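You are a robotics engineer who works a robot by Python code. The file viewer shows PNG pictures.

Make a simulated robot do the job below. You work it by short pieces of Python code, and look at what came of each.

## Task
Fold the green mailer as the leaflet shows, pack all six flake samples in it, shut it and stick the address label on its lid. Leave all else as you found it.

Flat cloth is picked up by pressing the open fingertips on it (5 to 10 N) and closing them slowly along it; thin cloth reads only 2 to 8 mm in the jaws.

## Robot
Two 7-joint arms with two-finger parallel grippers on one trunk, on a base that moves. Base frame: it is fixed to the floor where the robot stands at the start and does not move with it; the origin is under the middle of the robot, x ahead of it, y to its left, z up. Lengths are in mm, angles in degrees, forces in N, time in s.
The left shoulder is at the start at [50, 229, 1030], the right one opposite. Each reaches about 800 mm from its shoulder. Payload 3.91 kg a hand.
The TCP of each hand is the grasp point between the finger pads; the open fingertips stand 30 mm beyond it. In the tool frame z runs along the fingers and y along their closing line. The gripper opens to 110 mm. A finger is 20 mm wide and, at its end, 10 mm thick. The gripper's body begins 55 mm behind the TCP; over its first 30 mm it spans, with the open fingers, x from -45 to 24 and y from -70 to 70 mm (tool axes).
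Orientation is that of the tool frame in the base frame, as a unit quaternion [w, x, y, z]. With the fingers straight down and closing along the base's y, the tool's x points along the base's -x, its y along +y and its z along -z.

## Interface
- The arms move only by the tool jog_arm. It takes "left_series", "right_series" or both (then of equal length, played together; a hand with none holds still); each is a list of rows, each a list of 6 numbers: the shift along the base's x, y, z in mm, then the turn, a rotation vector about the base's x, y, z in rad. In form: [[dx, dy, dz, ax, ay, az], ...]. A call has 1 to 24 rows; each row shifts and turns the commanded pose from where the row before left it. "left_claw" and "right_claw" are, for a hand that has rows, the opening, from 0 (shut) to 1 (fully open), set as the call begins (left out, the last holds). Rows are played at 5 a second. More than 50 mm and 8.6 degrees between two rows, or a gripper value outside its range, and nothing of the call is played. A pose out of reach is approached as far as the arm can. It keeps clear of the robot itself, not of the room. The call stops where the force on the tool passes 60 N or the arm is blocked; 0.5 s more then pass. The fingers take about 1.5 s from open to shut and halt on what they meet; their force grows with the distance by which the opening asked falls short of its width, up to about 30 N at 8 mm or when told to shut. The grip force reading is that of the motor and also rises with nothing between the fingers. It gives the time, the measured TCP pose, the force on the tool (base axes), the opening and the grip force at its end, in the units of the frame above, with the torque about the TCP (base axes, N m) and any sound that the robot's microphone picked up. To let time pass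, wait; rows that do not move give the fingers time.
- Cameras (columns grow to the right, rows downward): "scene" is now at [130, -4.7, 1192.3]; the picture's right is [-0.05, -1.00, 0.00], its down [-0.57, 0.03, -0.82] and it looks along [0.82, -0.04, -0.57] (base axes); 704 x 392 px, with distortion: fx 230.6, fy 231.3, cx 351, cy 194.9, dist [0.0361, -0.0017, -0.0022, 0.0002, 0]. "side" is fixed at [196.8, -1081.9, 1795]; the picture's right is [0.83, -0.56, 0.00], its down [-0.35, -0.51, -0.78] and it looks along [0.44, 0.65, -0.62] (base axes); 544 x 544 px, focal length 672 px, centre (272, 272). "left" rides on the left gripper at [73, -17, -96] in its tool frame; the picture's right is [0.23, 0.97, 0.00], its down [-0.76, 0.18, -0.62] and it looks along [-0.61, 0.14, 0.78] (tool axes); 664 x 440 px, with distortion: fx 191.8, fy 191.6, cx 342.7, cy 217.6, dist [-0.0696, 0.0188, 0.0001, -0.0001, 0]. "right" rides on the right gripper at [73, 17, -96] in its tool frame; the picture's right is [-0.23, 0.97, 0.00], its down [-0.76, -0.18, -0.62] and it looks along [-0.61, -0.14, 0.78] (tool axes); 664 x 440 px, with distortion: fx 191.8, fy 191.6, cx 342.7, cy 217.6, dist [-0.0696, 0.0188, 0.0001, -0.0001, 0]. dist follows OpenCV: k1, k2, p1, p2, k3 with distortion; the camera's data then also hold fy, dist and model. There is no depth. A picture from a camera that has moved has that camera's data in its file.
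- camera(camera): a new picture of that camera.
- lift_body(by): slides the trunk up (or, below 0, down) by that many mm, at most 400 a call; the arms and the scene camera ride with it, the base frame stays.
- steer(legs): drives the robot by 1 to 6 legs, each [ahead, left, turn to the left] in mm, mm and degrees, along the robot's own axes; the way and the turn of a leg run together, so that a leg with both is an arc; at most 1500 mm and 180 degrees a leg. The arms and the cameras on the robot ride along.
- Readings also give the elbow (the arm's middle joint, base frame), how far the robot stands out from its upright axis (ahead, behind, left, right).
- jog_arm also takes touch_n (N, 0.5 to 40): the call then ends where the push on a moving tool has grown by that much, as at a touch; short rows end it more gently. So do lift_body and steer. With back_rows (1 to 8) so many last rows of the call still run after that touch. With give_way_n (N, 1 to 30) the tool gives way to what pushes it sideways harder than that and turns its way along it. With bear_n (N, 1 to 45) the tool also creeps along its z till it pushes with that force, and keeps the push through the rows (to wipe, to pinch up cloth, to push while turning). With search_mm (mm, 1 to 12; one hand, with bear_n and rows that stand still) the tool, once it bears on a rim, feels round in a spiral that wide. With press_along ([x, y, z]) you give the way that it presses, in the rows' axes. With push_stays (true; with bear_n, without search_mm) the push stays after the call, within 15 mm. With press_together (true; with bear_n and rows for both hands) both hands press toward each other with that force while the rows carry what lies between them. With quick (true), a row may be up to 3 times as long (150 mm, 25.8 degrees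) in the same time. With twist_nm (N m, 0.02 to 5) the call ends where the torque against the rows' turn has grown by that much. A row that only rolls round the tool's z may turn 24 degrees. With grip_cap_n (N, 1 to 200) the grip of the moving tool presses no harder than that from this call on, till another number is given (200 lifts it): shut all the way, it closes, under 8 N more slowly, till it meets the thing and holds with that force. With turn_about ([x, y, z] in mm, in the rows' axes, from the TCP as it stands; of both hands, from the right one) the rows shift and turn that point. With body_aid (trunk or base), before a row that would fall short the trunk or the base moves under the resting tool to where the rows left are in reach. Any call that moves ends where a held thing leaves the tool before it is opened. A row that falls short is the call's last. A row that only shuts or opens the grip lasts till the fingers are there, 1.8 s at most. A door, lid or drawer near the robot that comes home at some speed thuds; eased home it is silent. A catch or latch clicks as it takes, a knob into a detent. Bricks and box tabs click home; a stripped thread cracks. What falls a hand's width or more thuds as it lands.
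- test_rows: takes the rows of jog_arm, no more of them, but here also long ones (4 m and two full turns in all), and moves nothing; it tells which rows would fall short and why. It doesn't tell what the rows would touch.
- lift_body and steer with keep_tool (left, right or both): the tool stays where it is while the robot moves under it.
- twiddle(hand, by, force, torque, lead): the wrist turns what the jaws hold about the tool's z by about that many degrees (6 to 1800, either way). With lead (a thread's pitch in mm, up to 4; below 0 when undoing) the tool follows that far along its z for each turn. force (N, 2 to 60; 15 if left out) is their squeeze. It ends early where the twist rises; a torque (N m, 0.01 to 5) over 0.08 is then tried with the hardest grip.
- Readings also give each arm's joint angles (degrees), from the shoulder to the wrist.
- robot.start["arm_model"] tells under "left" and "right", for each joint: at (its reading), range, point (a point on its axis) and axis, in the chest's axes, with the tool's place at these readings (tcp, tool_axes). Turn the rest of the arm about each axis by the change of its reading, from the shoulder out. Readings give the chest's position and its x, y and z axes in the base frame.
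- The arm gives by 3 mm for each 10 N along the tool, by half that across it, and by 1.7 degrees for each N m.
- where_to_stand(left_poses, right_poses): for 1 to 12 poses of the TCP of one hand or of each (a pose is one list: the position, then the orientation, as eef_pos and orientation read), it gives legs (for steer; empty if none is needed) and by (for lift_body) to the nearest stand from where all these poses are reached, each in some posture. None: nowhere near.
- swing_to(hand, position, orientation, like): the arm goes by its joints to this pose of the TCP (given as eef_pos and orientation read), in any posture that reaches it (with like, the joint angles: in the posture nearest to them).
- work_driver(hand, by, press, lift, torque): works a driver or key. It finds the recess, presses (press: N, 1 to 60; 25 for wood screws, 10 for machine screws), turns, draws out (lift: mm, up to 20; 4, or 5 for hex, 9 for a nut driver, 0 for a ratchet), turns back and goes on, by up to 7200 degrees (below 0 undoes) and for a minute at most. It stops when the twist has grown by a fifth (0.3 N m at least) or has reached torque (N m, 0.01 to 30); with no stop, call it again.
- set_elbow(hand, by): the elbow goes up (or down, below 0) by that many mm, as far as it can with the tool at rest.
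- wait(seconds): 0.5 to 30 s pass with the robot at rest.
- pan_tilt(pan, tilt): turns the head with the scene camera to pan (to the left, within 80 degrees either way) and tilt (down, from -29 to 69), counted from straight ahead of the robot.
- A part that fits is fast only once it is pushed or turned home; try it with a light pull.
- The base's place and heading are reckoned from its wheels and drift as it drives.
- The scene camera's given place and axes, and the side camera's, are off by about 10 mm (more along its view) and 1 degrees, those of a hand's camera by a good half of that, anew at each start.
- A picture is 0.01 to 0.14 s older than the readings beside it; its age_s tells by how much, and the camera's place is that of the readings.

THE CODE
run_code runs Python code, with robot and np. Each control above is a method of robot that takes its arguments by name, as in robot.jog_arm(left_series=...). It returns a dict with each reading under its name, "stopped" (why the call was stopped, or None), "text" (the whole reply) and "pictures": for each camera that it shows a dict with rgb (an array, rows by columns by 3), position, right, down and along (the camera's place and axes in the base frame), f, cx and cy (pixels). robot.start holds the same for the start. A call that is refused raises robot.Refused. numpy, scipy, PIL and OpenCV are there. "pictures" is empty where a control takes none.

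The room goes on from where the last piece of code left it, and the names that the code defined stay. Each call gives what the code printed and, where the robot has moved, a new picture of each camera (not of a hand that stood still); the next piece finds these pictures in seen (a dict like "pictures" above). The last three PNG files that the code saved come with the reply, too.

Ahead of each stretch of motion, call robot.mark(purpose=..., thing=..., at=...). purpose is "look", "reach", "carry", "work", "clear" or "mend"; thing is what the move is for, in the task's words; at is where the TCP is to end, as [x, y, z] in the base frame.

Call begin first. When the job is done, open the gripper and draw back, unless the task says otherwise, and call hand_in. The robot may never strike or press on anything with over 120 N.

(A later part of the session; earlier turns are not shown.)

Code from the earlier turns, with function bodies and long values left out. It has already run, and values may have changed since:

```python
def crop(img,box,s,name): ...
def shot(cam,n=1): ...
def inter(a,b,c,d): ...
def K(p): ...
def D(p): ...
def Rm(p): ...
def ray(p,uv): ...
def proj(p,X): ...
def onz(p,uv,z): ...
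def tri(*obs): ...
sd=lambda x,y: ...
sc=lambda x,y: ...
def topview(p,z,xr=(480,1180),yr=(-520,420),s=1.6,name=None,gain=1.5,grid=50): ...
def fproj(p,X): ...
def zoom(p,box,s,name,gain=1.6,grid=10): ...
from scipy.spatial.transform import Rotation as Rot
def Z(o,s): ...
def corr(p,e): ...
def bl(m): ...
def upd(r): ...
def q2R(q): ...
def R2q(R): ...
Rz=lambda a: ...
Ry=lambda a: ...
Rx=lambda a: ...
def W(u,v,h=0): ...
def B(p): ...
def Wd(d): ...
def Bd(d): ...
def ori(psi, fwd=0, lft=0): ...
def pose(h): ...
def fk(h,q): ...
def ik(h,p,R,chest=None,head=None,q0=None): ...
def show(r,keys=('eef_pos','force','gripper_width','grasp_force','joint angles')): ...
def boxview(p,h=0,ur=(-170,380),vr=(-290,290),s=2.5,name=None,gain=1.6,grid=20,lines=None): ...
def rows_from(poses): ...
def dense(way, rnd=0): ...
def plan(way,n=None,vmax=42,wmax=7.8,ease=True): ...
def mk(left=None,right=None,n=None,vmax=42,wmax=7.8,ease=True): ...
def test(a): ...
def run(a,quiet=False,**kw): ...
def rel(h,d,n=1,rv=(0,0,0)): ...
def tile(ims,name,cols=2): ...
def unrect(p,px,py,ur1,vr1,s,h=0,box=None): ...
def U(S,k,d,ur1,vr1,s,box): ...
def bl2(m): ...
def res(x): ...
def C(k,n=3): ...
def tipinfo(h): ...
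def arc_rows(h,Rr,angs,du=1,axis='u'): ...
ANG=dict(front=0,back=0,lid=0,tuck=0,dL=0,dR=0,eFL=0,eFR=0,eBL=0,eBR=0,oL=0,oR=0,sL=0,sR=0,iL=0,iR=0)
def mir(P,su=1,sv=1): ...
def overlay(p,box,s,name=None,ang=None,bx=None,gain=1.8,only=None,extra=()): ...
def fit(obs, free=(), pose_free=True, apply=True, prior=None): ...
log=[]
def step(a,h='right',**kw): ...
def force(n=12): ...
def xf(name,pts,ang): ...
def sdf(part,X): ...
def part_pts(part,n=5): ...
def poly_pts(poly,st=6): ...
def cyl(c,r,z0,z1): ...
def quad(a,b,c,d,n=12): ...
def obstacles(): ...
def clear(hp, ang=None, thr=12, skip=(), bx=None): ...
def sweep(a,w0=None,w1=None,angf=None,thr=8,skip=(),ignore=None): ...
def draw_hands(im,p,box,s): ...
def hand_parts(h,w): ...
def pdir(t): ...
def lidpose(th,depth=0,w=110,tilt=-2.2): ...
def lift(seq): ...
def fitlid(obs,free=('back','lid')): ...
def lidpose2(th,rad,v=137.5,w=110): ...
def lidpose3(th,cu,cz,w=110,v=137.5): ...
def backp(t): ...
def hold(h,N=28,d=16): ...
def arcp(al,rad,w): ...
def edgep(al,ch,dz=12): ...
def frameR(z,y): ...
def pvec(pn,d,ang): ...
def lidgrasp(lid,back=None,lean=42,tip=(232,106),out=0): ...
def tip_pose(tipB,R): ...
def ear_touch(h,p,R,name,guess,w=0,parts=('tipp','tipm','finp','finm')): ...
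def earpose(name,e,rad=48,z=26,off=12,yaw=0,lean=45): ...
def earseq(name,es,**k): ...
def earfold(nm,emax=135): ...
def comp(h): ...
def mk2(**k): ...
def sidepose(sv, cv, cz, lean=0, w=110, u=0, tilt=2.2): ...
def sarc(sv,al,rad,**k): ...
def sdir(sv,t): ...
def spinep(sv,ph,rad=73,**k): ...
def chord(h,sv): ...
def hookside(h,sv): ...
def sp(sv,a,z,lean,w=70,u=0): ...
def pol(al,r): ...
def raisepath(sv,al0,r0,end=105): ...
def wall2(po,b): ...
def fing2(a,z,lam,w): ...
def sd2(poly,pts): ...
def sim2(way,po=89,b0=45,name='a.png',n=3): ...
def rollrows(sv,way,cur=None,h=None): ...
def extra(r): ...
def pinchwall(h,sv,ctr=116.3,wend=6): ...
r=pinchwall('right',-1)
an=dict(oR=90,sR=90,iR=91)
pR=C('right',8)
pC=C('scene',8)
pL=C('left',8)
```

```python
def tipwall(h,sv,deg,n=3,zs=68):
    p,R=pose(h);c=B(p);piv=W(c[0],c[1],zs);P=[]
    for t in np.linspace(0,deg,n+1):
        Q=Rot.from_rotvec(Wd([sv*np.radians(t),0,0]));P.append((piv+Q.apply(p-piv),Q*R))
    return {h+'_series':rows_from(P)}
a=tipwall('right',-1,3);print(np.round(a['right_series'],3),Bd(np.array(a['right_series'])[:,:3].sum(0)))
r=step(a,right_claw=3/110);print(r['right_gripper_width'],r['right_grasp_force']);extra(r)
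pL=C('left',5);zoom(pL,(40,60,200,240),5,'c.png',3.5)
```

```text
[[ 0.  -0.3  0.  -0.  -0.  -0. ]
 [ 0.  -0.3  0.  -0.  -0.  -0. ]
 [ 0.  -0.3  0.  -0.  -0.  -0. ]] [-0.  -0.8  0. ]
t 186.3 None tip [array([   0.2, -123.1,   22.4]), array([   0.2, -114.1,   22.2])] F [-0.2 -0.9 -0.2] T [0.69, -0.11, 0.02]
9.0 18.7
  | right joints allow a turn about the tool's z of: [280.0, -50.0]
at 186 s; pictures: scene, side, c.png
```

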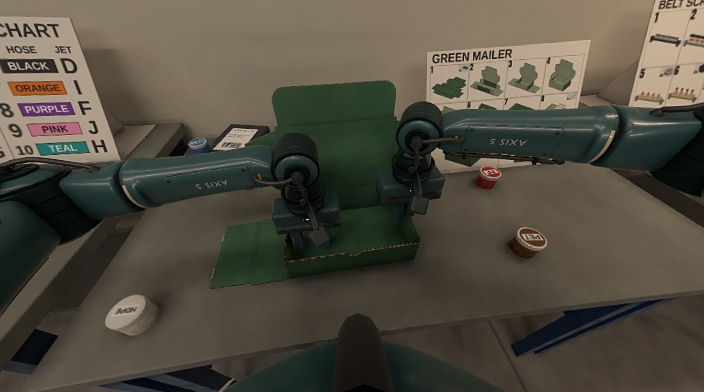

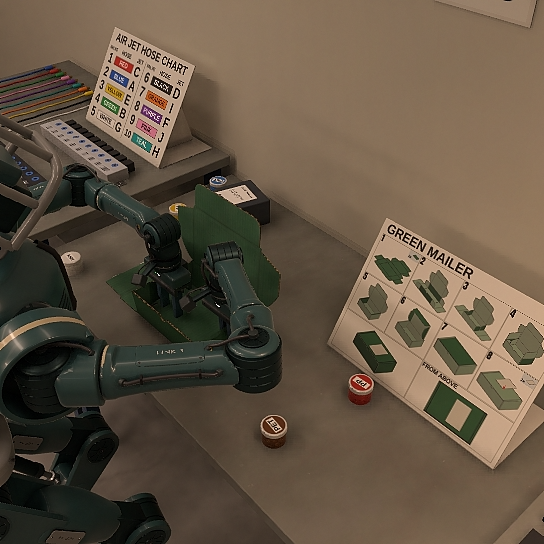

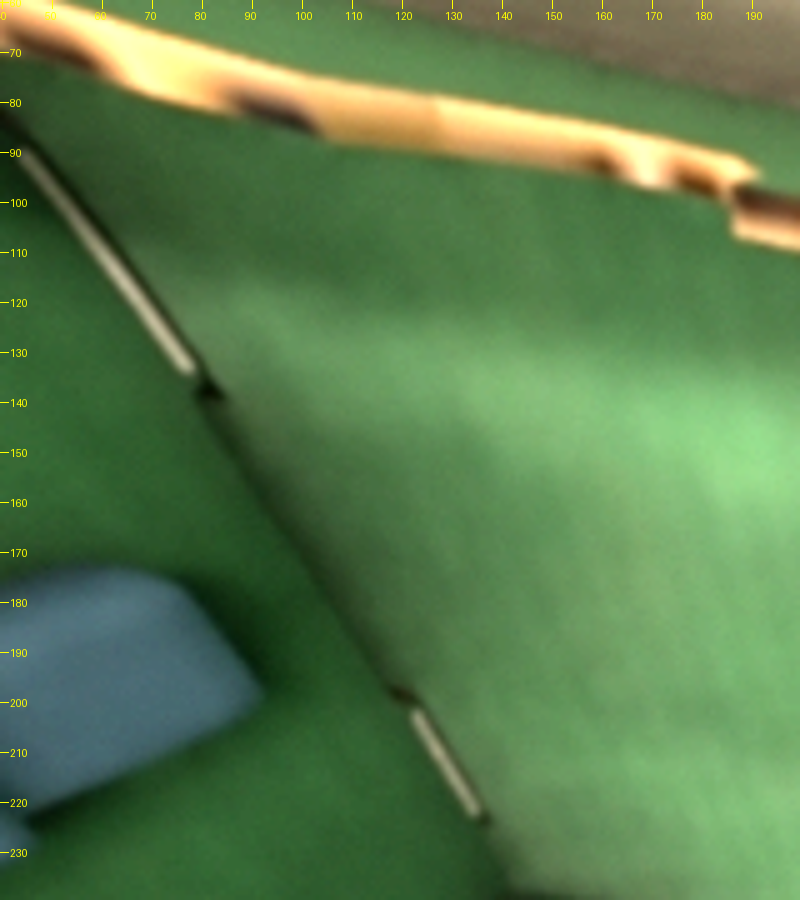

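```python
def onv(p,px,v):
    o=B(p['position']);d=Bd(ray(p,px));return o+d*(v-o[1])/d[1]
for px in[(46,90.5),(78,133.5),(123,202.5),(134.5,222)]: print(px,onv(pL,px,-114.8))
for px in[(84.5,138.5),(122.5,198),(138,223.5)]: print('slot',B(onz(pL,px,783.3)))
pL=C('left',8);pR=C('right',8);pC=C('scene',8)
zoom(pL,(0,0,260,330),3.2,'a.png',3.0)
tile([zoom(pR,(250,20,350,140),7,None,2.5),zoom(pC,(400,225,430,262),22,None,2.6)],'b.png')
```

```text
(46, 90.5) [ -50.1 -114.8    0.4]
(78, 133.5) [ -26.7 -114.8    0.5]
(123, 202.5) [  32.2 -114.8    0.3]
(134.5, 222) [  55.3 -114.8    0.5]
slot [ -23.6 -113.5    0. ]
slot [  27.1 -113.2    0. ]
slot [  57.3 -112.8    0. ]
at 186 s; pictures: a.png, b.png
```

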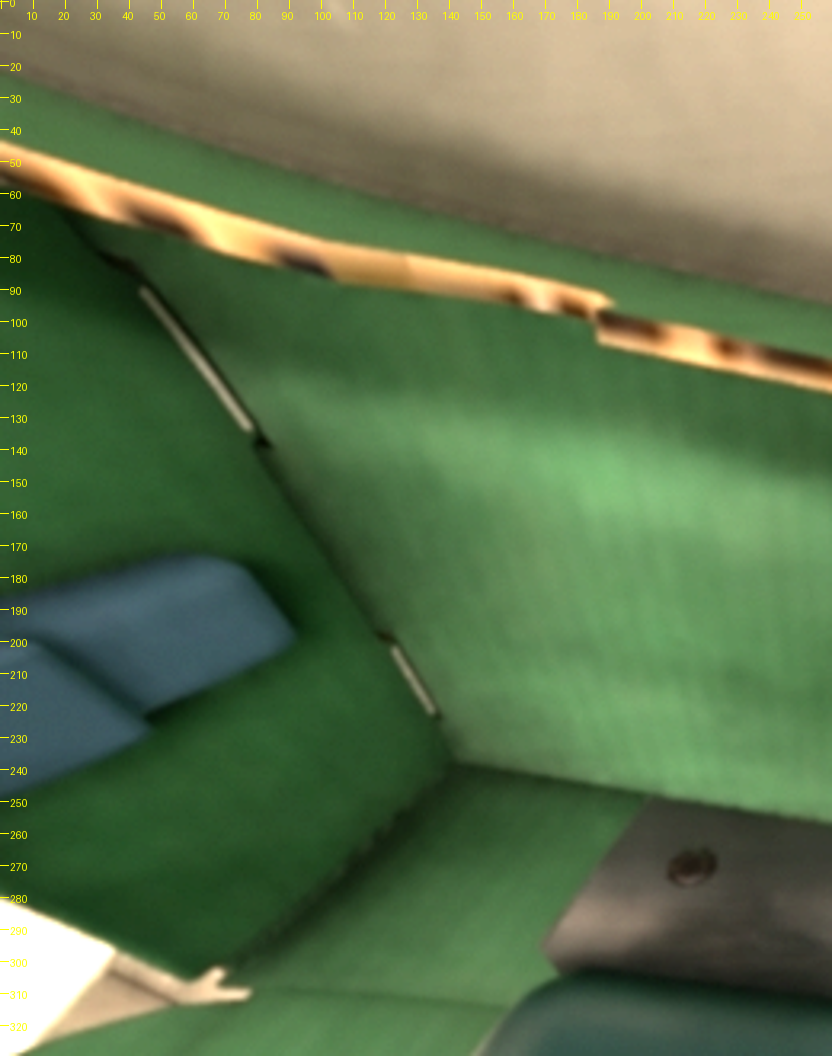

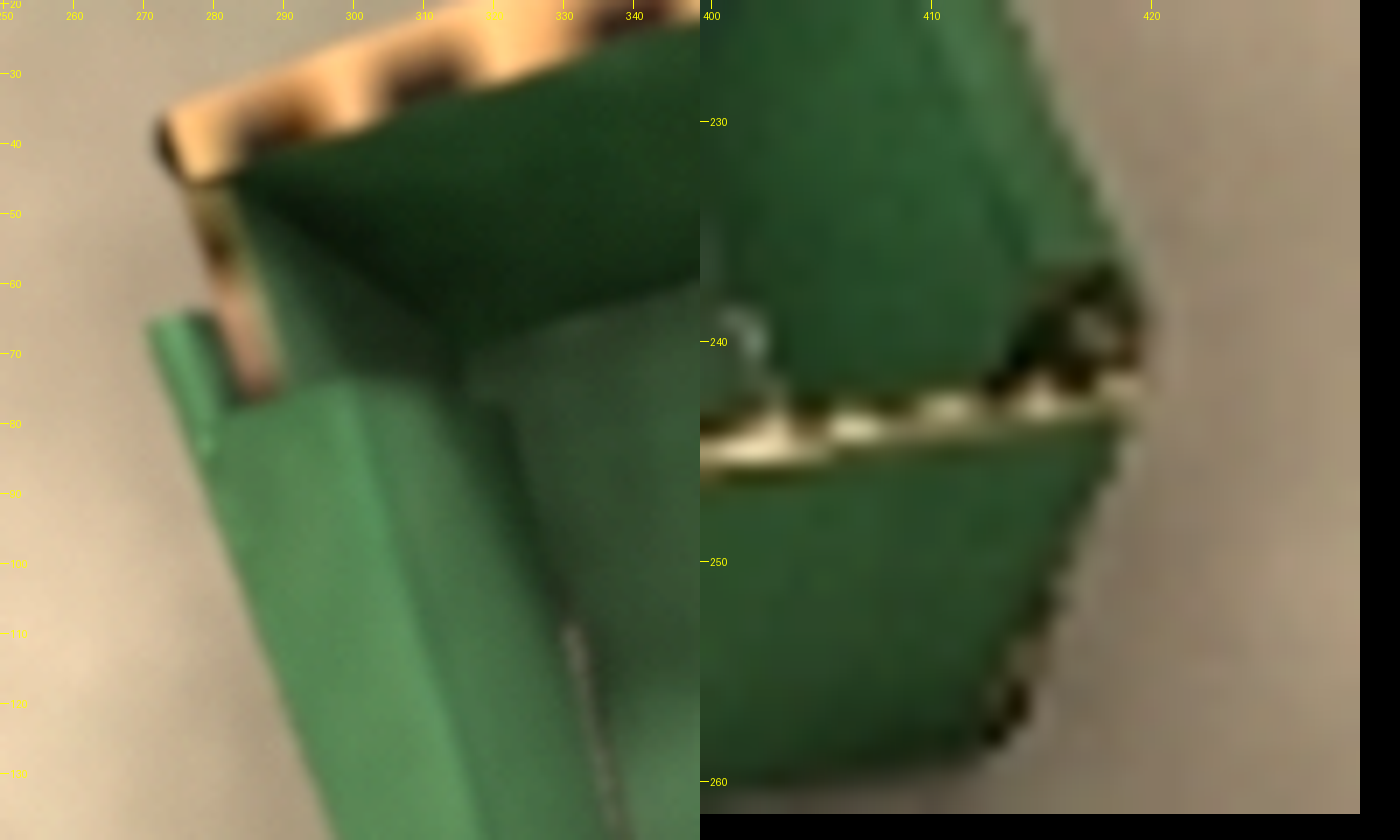

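```python
a=tipwall('right',-1,-1.5,4)
for row in a['right_series']: row[2]-=1.0
r=step(a,touch_n=30);print(r['right_gripper_width'],r['right_grasp_force']);extra(r)
pL=C('left',6);pR=C('right',6)
tile([zoom(pL,(30,60,170,240),5,None,3.5),zoom(pR,(250,20,350,150),7,None,2.5)],'a.png')
```

```text
t 187.3 None tip [array([   0.2, -123. ,   22.4]), array([   0.2, -114.1,   22.2])] F [ 0.6 -2.3  9.2] T [0.43, 0.17, 0.06]
8.9 18.2
  | right joints allow a turn about the tool's z of: [290.0, -50.0]
at 187 s; pictures: scene, side, a.png
```

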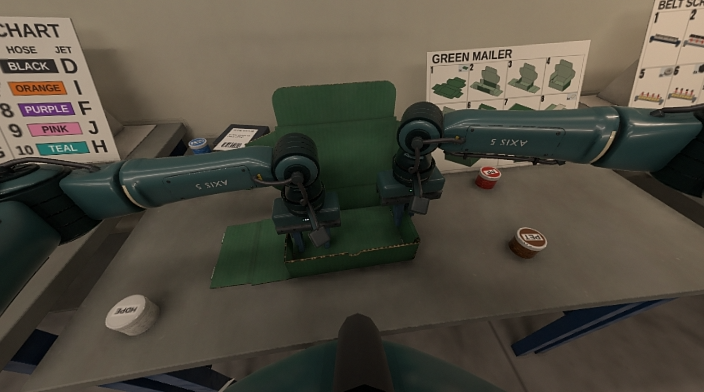

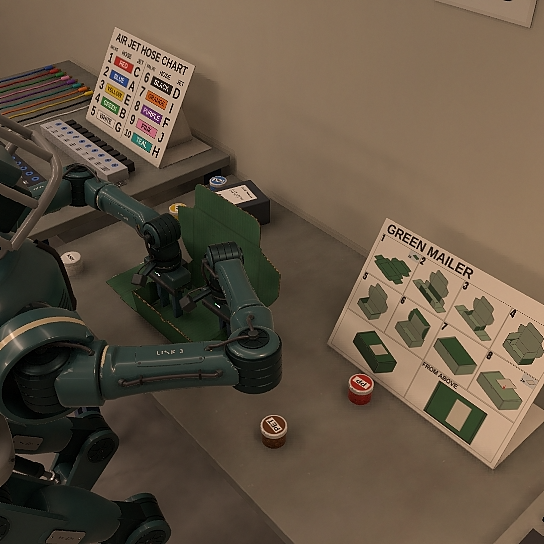

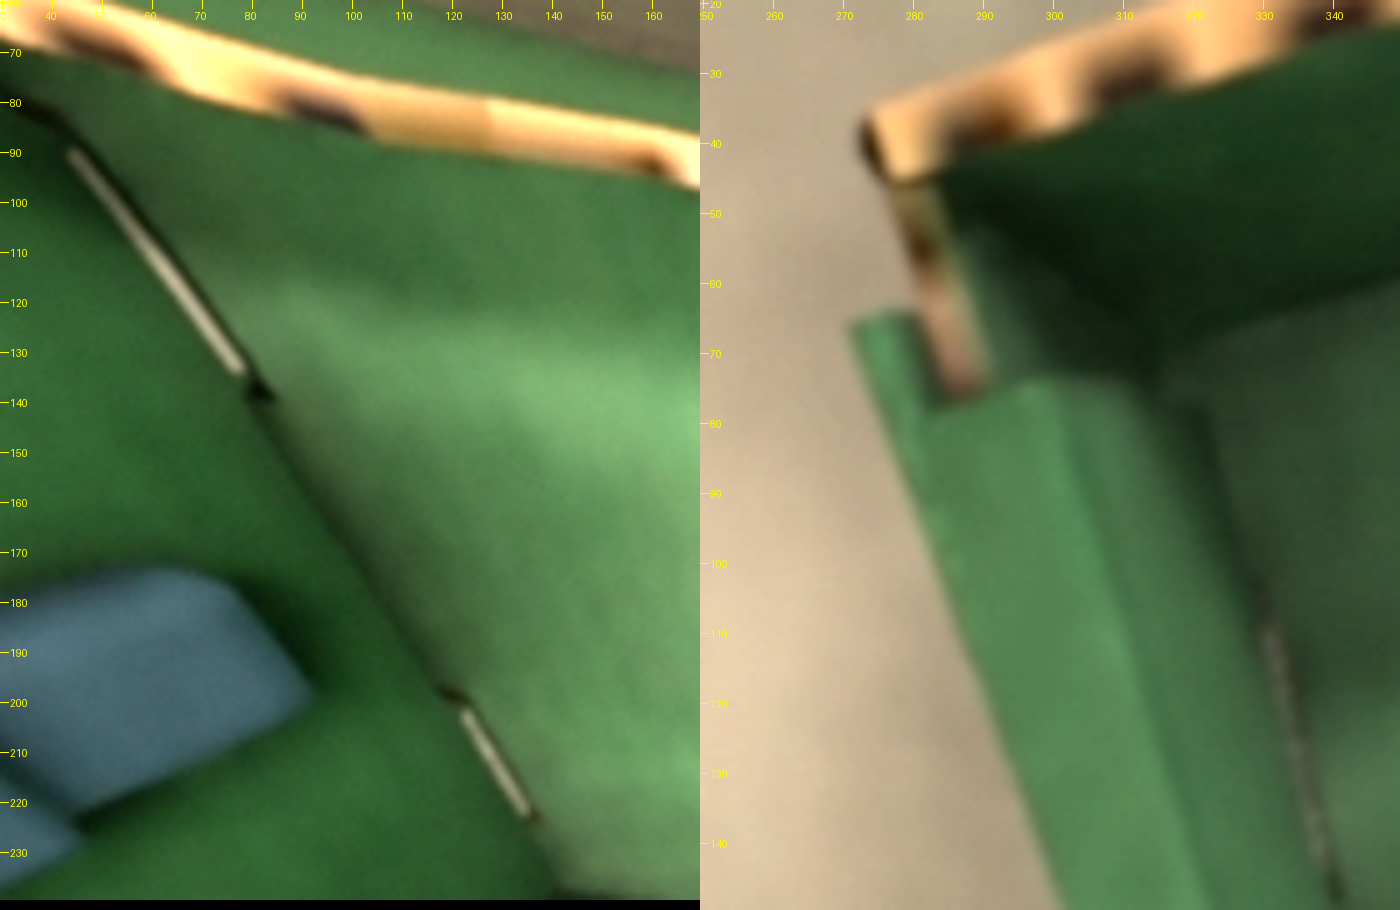

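```python
robot.mark(purpose='clear',thing='right side wall of the mailer',at=list(map(float,pose('right')[0]+[0,0,4])))
a=tipwall('right',-1,-1.5,2)
for row in a['right_series']: row[2]+=2.0
r=step(a,right_claw=20/110);print(r['right_gripper_width'],r['right_grasp_force']);extra(r)
pL=C('left',6);pR=C('right',6)
tile([zoom(pL,(30,60,170,240),5,None,3.5),zoom(pR,(250,20,380,190),5.3,None,2.5)],'a.png')
```

```text
t 188.1 None tip [array([  -0.4, -127. ,   22.6]), array([  -0.2, -107.1,   22.6])] F [-0.4  0.1  0.3] T [-0.02, -0.01, 0.01]
19.9 0.0
  | right joints allow a turn about the tool's z of: [290.0, -50.0]
at 188 s; pictures: scene, right, side, a.png
```

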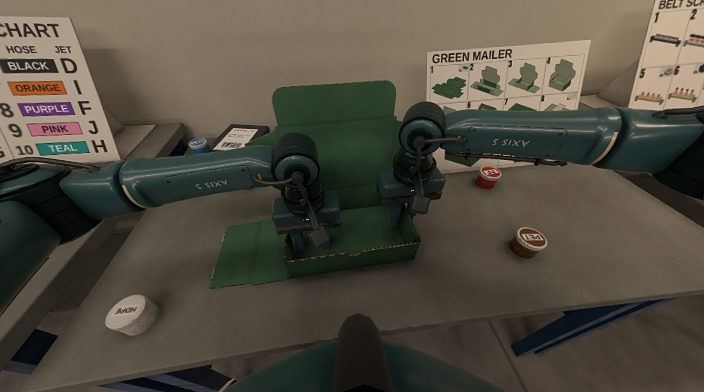

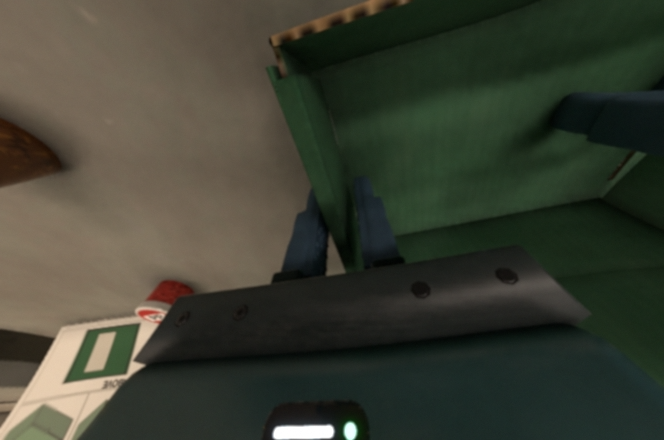

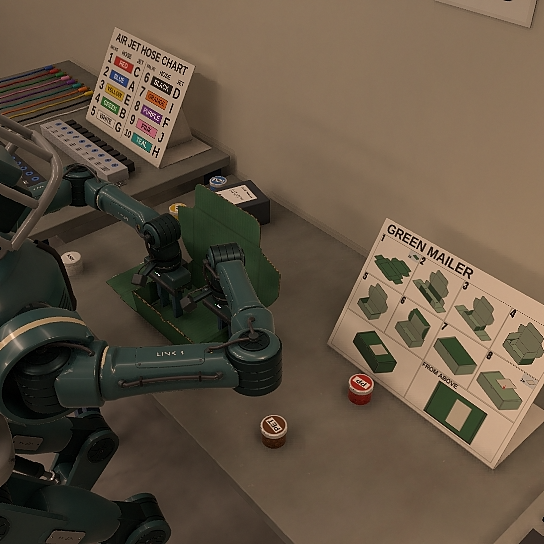

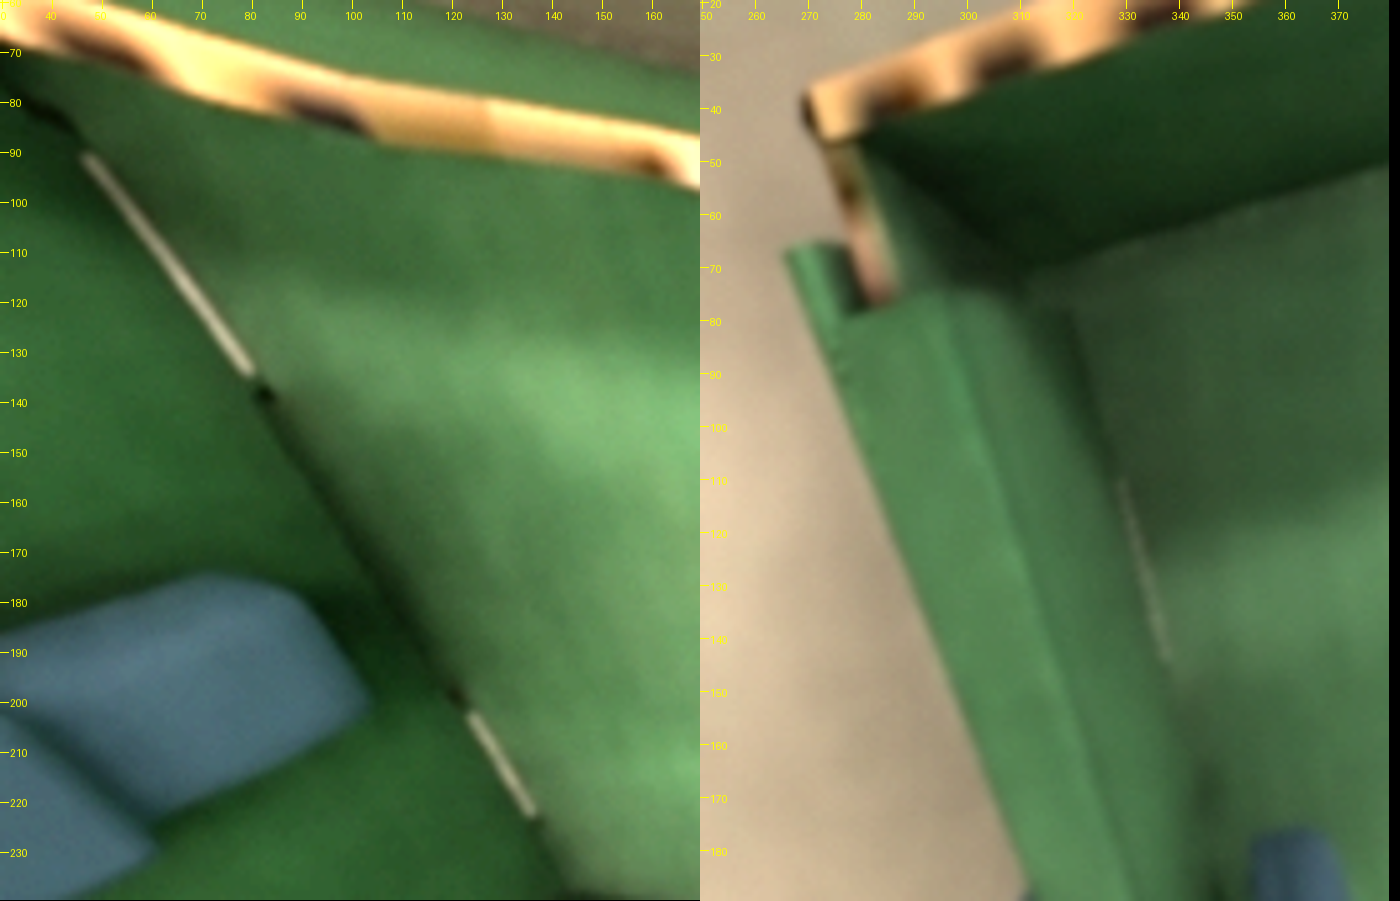

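```python
ANG.update(oR=89,sR=80,iR=101)
robot.mark(purpose='work',thing='right side wall of the mailer',at=list(map(float,sp(-1,140,70,0,20)[0])))
a=mk(right=[sp(-1,127.5,74,0,20),sp(-1,133,81,0,20),sp(-1,140,78,0,20)],vmax=30)
r=step(a);extra(r)
r=step(rel('right',(0,0,-12),4),touch_n=4);extra(r)
r=step(rel('right',(0,0,0),5),bear_n=20,push_stays=True,press_along=[0,0,-1]);extra(r)
pL=C('left',6);pR=C('right',6)
tile([zoom(pL,(30,60,170,240),5,None,3.5),zoom(pR,(280,60,430,260),4.5,None,2.5)],'a.png')
```

```text
t 189.4 None tip [array([   1.5, -139.8,   78. ]), array([   1.5, -119.9,   78. ])] F [-0.7 -0.8 -0.8] T [0.0, 0.02, 0.03]
  | right joints allow a turn about the tool's z of: [290.0, -50.0]
t 190.8 stopped in row 4 (right hand): the force on the tool changed by as much as was asked; the commanded pose now lies on the row's line, as far along as the tool got tip [array([   1.9, -140.5,   70.2]), array([   1.9, -120.6,   70.2])] F [0.1 1.3 0.8] T [0.01, -0.01, -0.02]
  | right joints allow a turn about the tool's z of: [290.0, -50.0]
  | stopped in row 4 (right hand): the force on the tool changed by as much as was asked; the commanded pose now lies on the row's line, as far along as the tool got
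t 192.0 None tip [array([   1.9, -138.1,   68.7]), array([   1.9, -118.4,   68.9])] F [-2.4 -2.4 20.5] T [0.21, 0.14, -0.03]
  | right joints allow a turn about the tool's z of: [290.0, -50.0]
  | heard: click, click
at 192 s; pictures: scene, right, side, a.png
```

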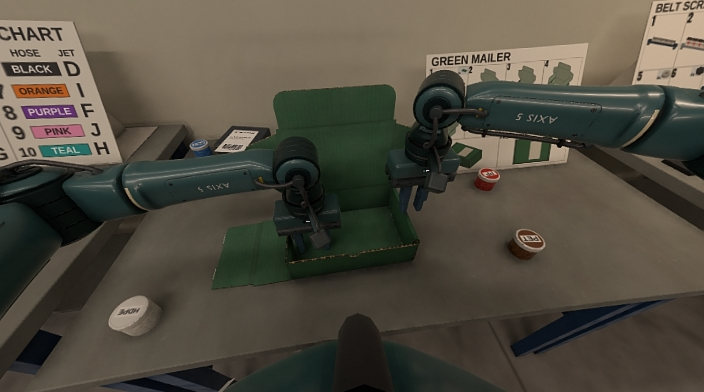

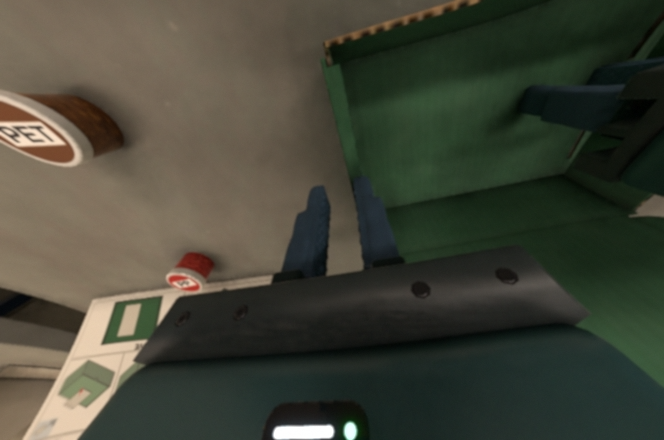

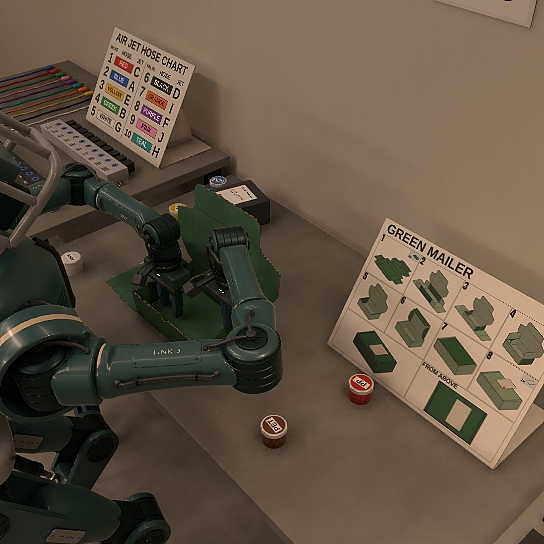

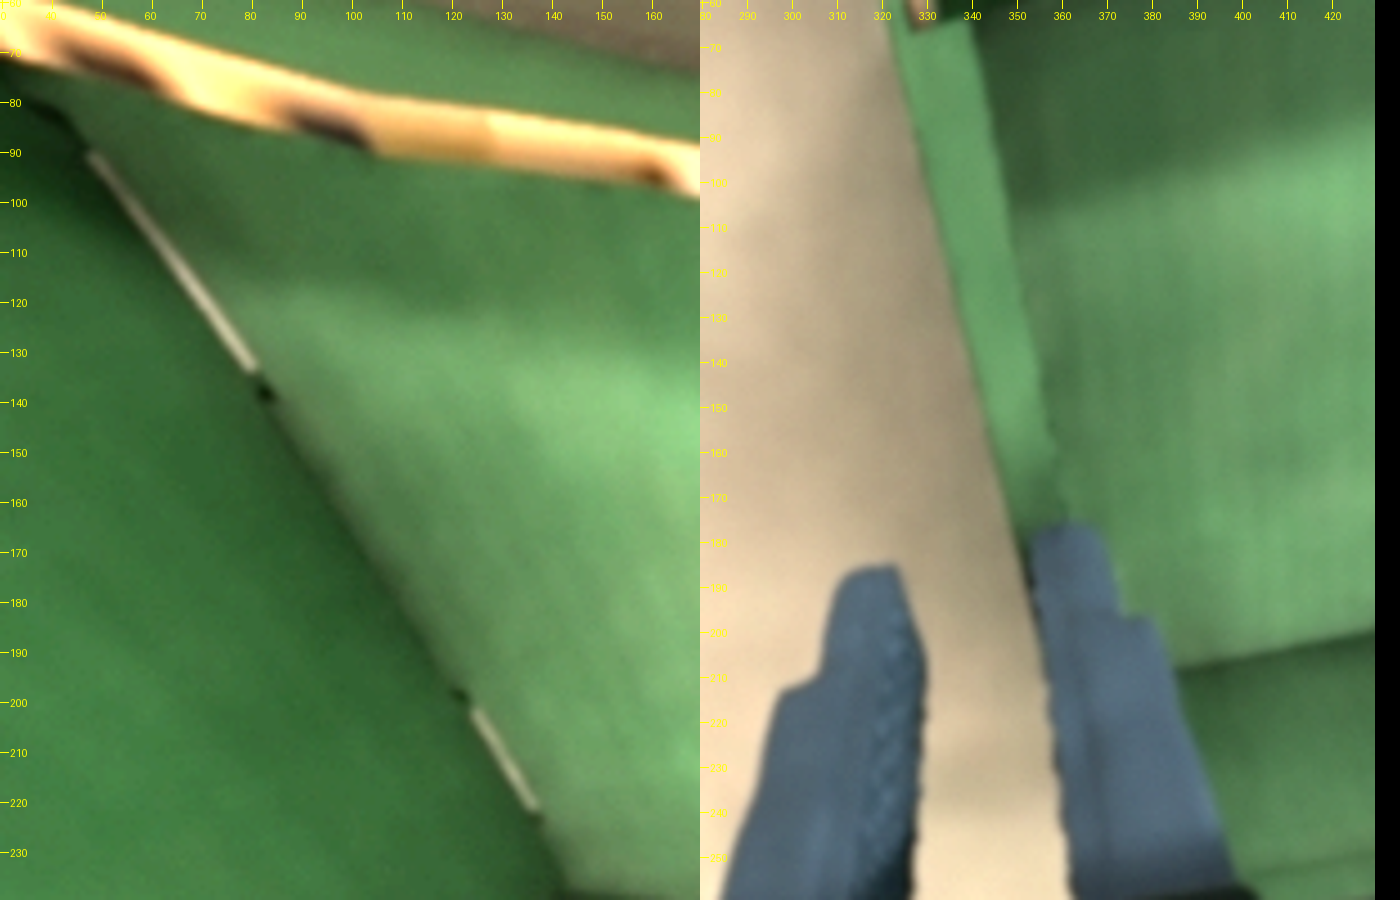

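```python
ANG.update(oR=89,sR=90,iR=92)
for q in [(270,0,2.2,110),(235,27,52,110),(200,80,52,44),(92,105,45,44),(238,103,48,44),(215,52,48,44),(126,47,28,44),(128,22,0,44)]:
    p,R=sp(1,*q);s=ik('left',p,R);print(q,s[0].round(),round(s[1],1),[c for c in clear({'left':(p,R,q[3]),'right':(*pose('right'),20)},dict(oL=60),15) if c[1]=='l' and c[3] not in('oL','sL','iL')][:4])
robot.mark(purpose='reach',thing='left side wall of the mailer',at=list(map(float,sidepose(1,270,-2)[0])))
a=mk2(left=[tip_pose((-12,76,55),ori(0)),tip_pose((-8,100,88),ori(0))]);sweep(a,thr=10)
r=step(a,'left');extra(r)
a=mk(left=[sidepose(1,225,90),sidepose(1,262,70),sidepose(1,271,12)]);test(a);sweep(a,w1={'left':110},thr=10)
```

```text
(270, 0, 2.2, 110) [  75.   59.  -82.  120.  -98.   87. -111.] 0.0 []
(235, 27, 52, 110) [  64.   82.  -75.  117.  -51.   52. -157.] 0.0 []
(200, 80, 52, 44) [  66.   81.  -72.  119.  -53.   54. -150.] 0.0 []
(92, 105, 45, 44) [  66.   57.  -61.  121.  -79.   62. -114.] 0.0 []
(238, 103, 48, 44) [  75.   85.  -75.  117.  -51.   61. -150.] 0.0 []
(215, 52, 48, 44) [  66.   81.  -74.  118.  -57.   54. -150.] 0.0 []
(126, 47, 28, 44) [  70.   55.  -71.  120.  -89.   72. -110.] 0.0 [(6.9, 'l', 'tipp', 'eFL'), (9.3, 'l', 'tipp', 'eBL')]
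(128, 22, 0, 44) [ 79.  37. -82. 113. -98.  94. -97.] 0.0 [(8.7, 'l', 'finp', 'eFL'), (8.7, 'l', 'tipp', 'eFL'), (11.3, 'l', 'finp', 'eBL'), (11.3, 'l', 'tipp', 'eBL')]
clearance: [(0.5, 'r', 'tipp', 'iR', 'row0'), (0.5, 'r', 'tipp', 'sR', 'row0'), (1.6, 'l', 'tipp', 'base', 'row0'), (1.7, 'l', 'tipm', 'base', 'row0'), (2.8, 'r', 'tipp', 'oR', 'row0'), (9.7, 'l', 'finp', 'eFL', 'row1')]
t 193.8 None tip [array([-7.1, 84.9, 80.7]), array([ -7.1, 124.7,  80.9])] F [ 0.6 -0.3 -0.1] T [0.03, -0.01, 0.0]
  | left joints allow a turn about the tool's z of: [70.0, -260.0]
6 rows: every row is in reach
clearance: [(0.4, 'r', 'tipp', 'iR', 'row0'), (0.4, 'r', 'tipp', 'sR', 'row0'), (2.8, 'r', 'tipp', 'oR', 'row0')]
at 194 s; pictures: scene, left, side
```

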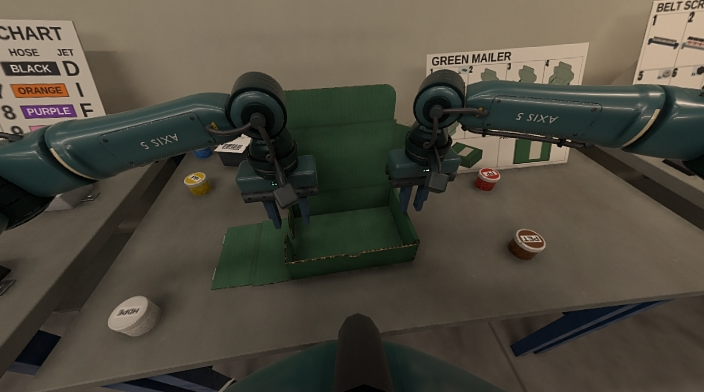

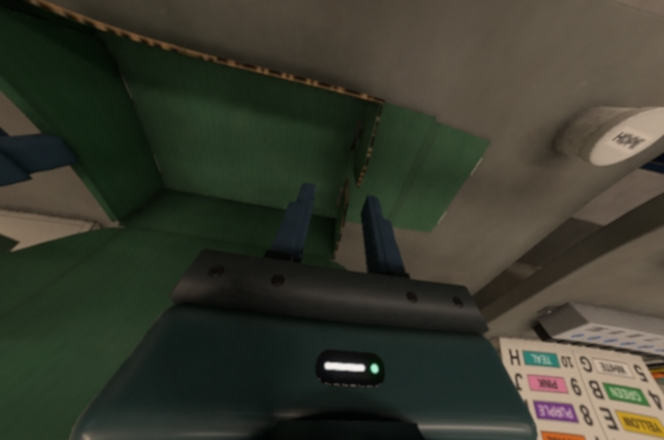

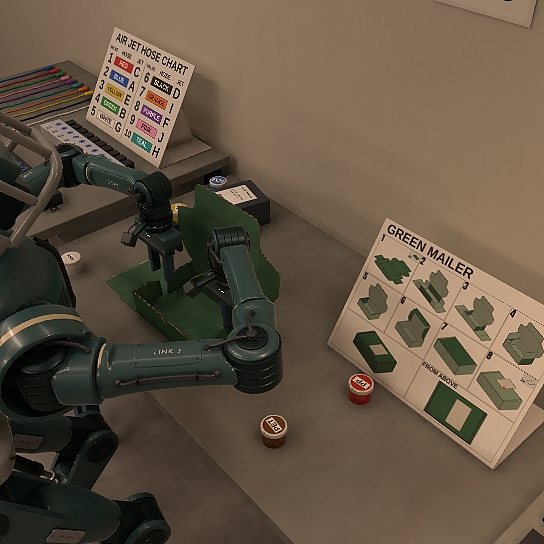

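```python
r=step(a,'left',left_claw=1.0)
pL=C('left');pC=C('scene')
tile([overlay(pL,(200,20,560,300),2.7,None,only=['oL','sL','iL','base']),overlay(pC,(195,170,440,300),4,None,only=['oL','sL','iL','front','back','eFL','eBL'])],'a.png')
```

```text
t 195.8 None tip [array([ -1.8, 158.3,  17. ]), array([ -1.9, 267.8,  12.8])] F [ 0.7  1.3 -0.5] T [-0.01, 0.0, 0.0]
at 196 s; pictures: scene, left, side, a.png
```

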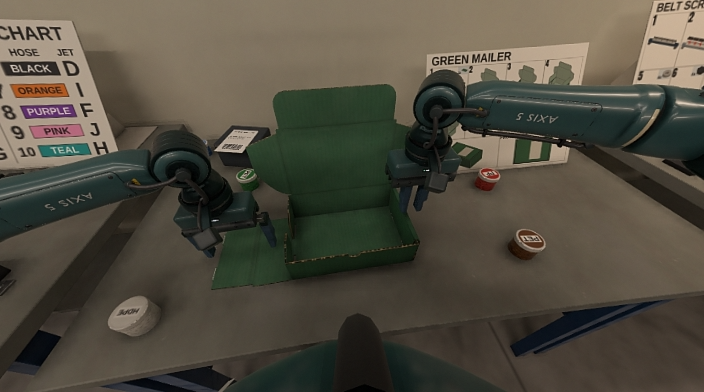

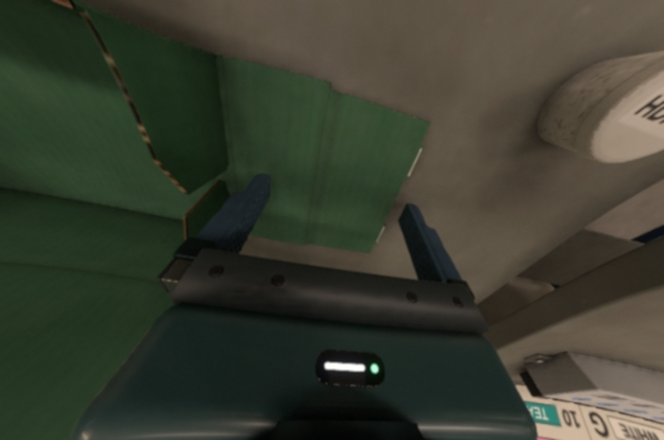

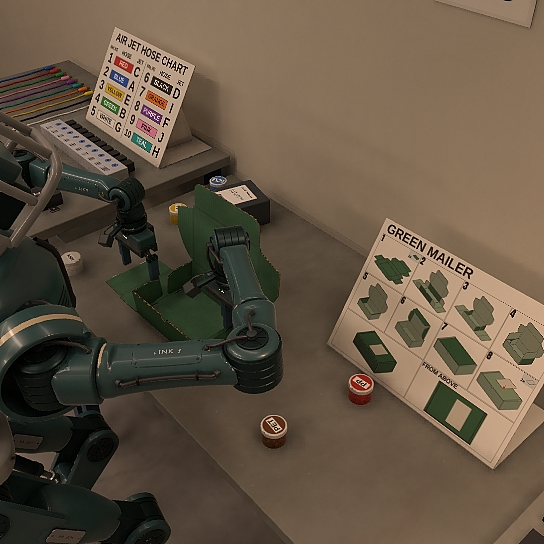

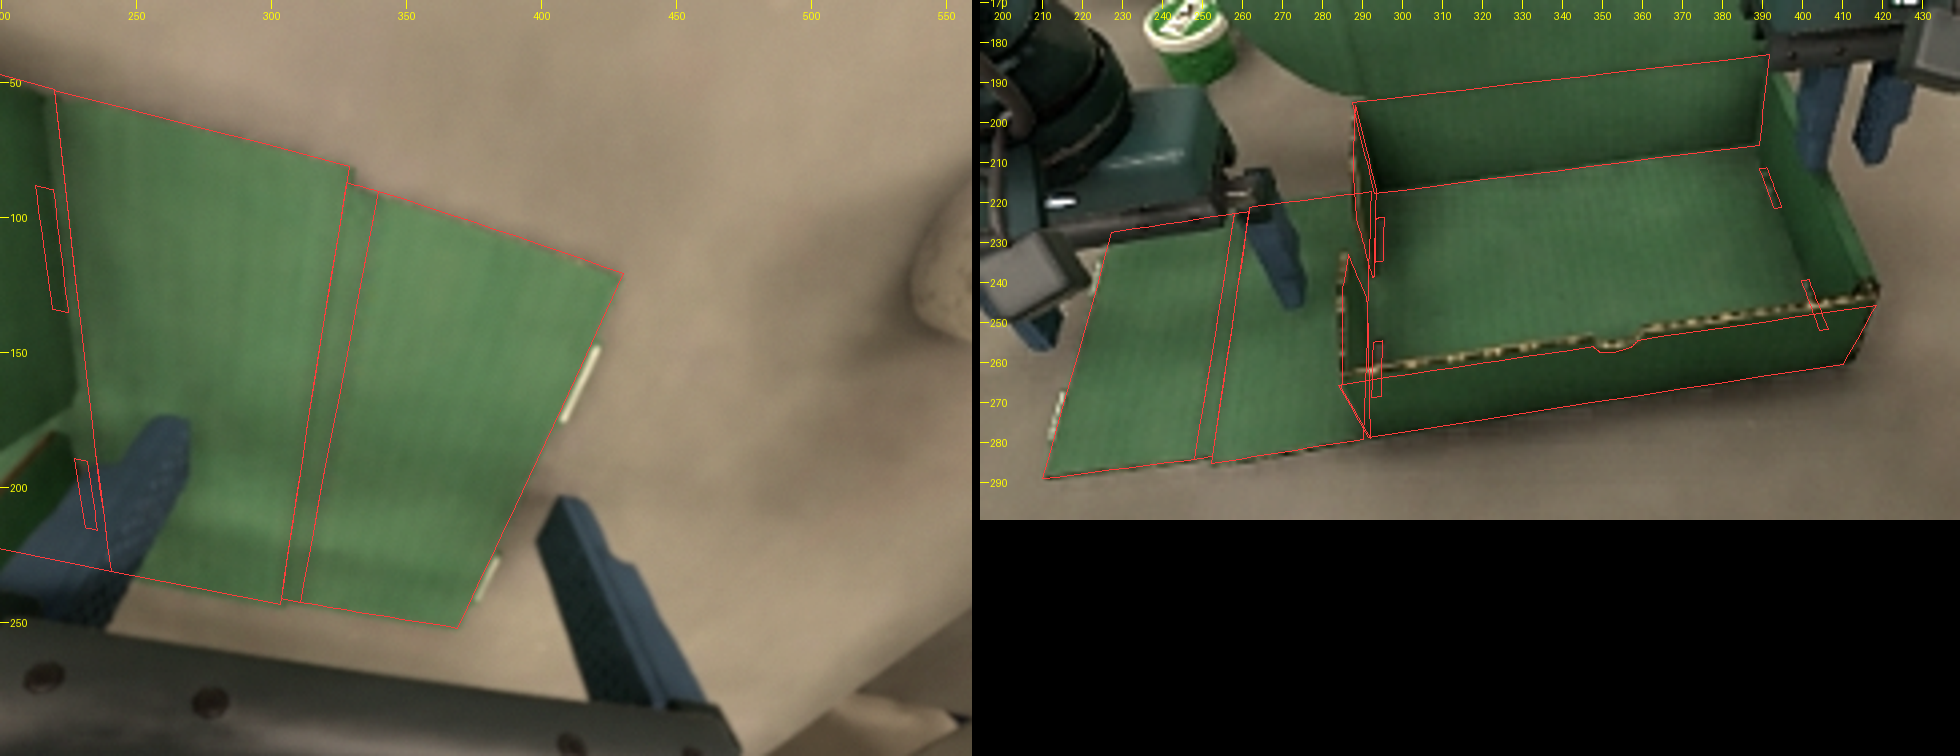

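```python
ANG.update(front=85.5,back=85.5)
robot.mark(purpose='work',thing='left side wall of the mailer',at=list(map(float,sp(1,235,27,52,110)[0])))
r=step(rel('right',(0,0,0),3),bear_n=28,push_stays=True,press_along=[0,0,-1])
h='left';sv=1
r=step(rel(h,(1.5,1,-18),5),h,touch_n=5)
r=step(rel(h,(0,0,0),4),h,bear_n=2.5)
r=step(rel(h,(0,-sv*3,0),5),h,bear_n=9,press_along=sdir(sv,0));print(Bd(r['right_force']))
pL=C('left');overlay(pL,(300,100,480,280),5,'a.png',only=['oL','sL','iL','base'])
```

```text
t 196.6 None tip [array([   2.1, -137.8,   68.3]), array([   2. , -118.2,   68.5])] F [-4.8 -2.5 27.9] T [0.28, 0.22, 0.04]
t 198.4 stopped in row 5 (left hand): the force on the tool changed by as much as was asked; the commanded pose now lies on the row's line, as far along as the tool got tip [array([  1.1, 159.7,   0.7]), array([  0.8, 269.2,  -3.5])] F [0.2 0.7 0.6] T [0.05, 0.05, 0.04]
t 199.3 None tip [array([  0.8, 159.5,   0.1]), array([  0.8, 269.2,  -3.5])] F [1.  1.9 2.3] T [0.21, 0.02, -0.07]
t 200.5 None tip [array([  2.2, 153.3,   1. ]), array([  2. , 263.6,  -1.9])] F [-0.   5.1  3. ] T [0.36, 0.0, -0.07]
[-5.4 -2.3 26.9]
at 201 s; pictures: scene, left, side, a.png
```

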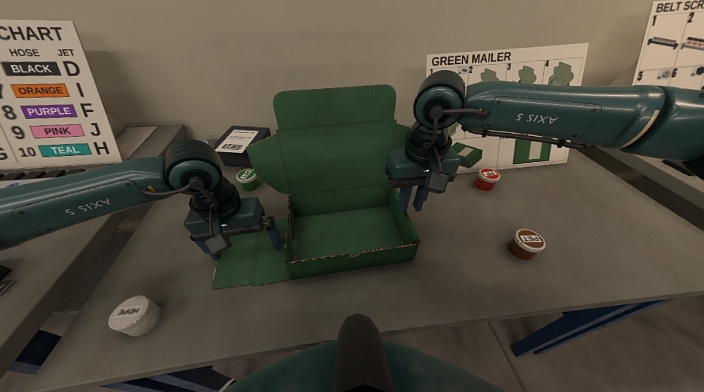

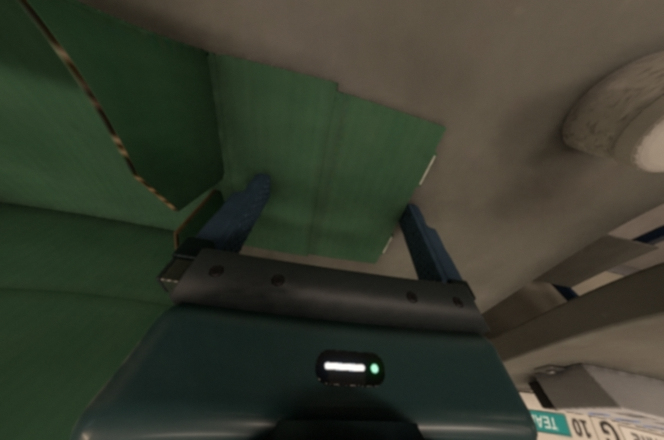

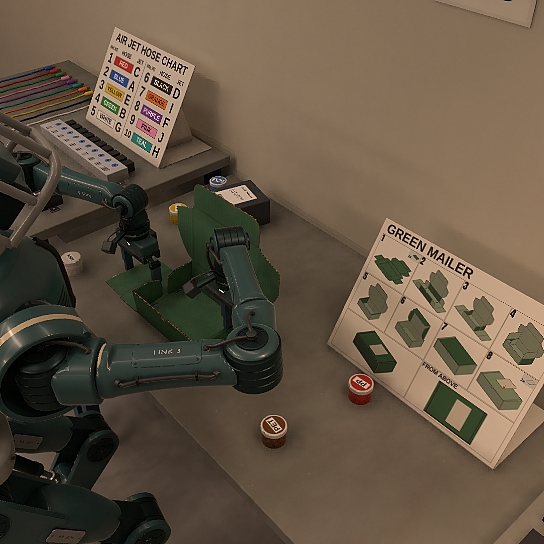

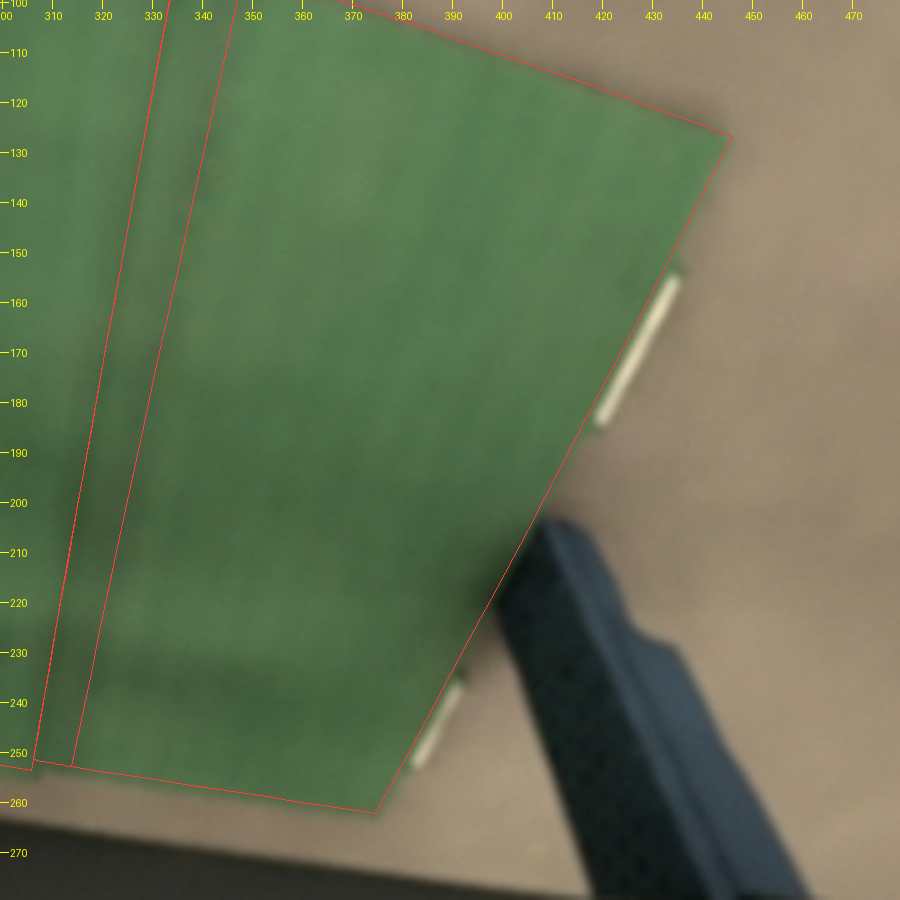

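```python
angs=[0,0,1.5,3.5,6,9,12];leans=[0,0,1,5,12,20,28]
r=step({h+'_series':rows_from([spinep(sv,t,lean=l) for t,l in zip(angs,leans)])},h,bear_n=8,press_along=sdir(sv,5));chord(h,sv);print(Bd(r['right_force']))
pL=C('left');overlay(pL,(250,60,500,300),4,'a.png',dict(sL=6,iL=6),only=['oL','sL','iL','base'])
```

```text
t 202.2 None tip [array([  1.3, 162.2,  62.9]), array([  0.9, 259.3,  10.6])] F [-1.5 16.8  1.7] T [0.95, 0.03, 0.07]
  chord 139.8 ang 4.9  about spine r 70.3
[-1.3 -6.8 26.7]
at 202 s; pictures: scene, left, side, a.png
```

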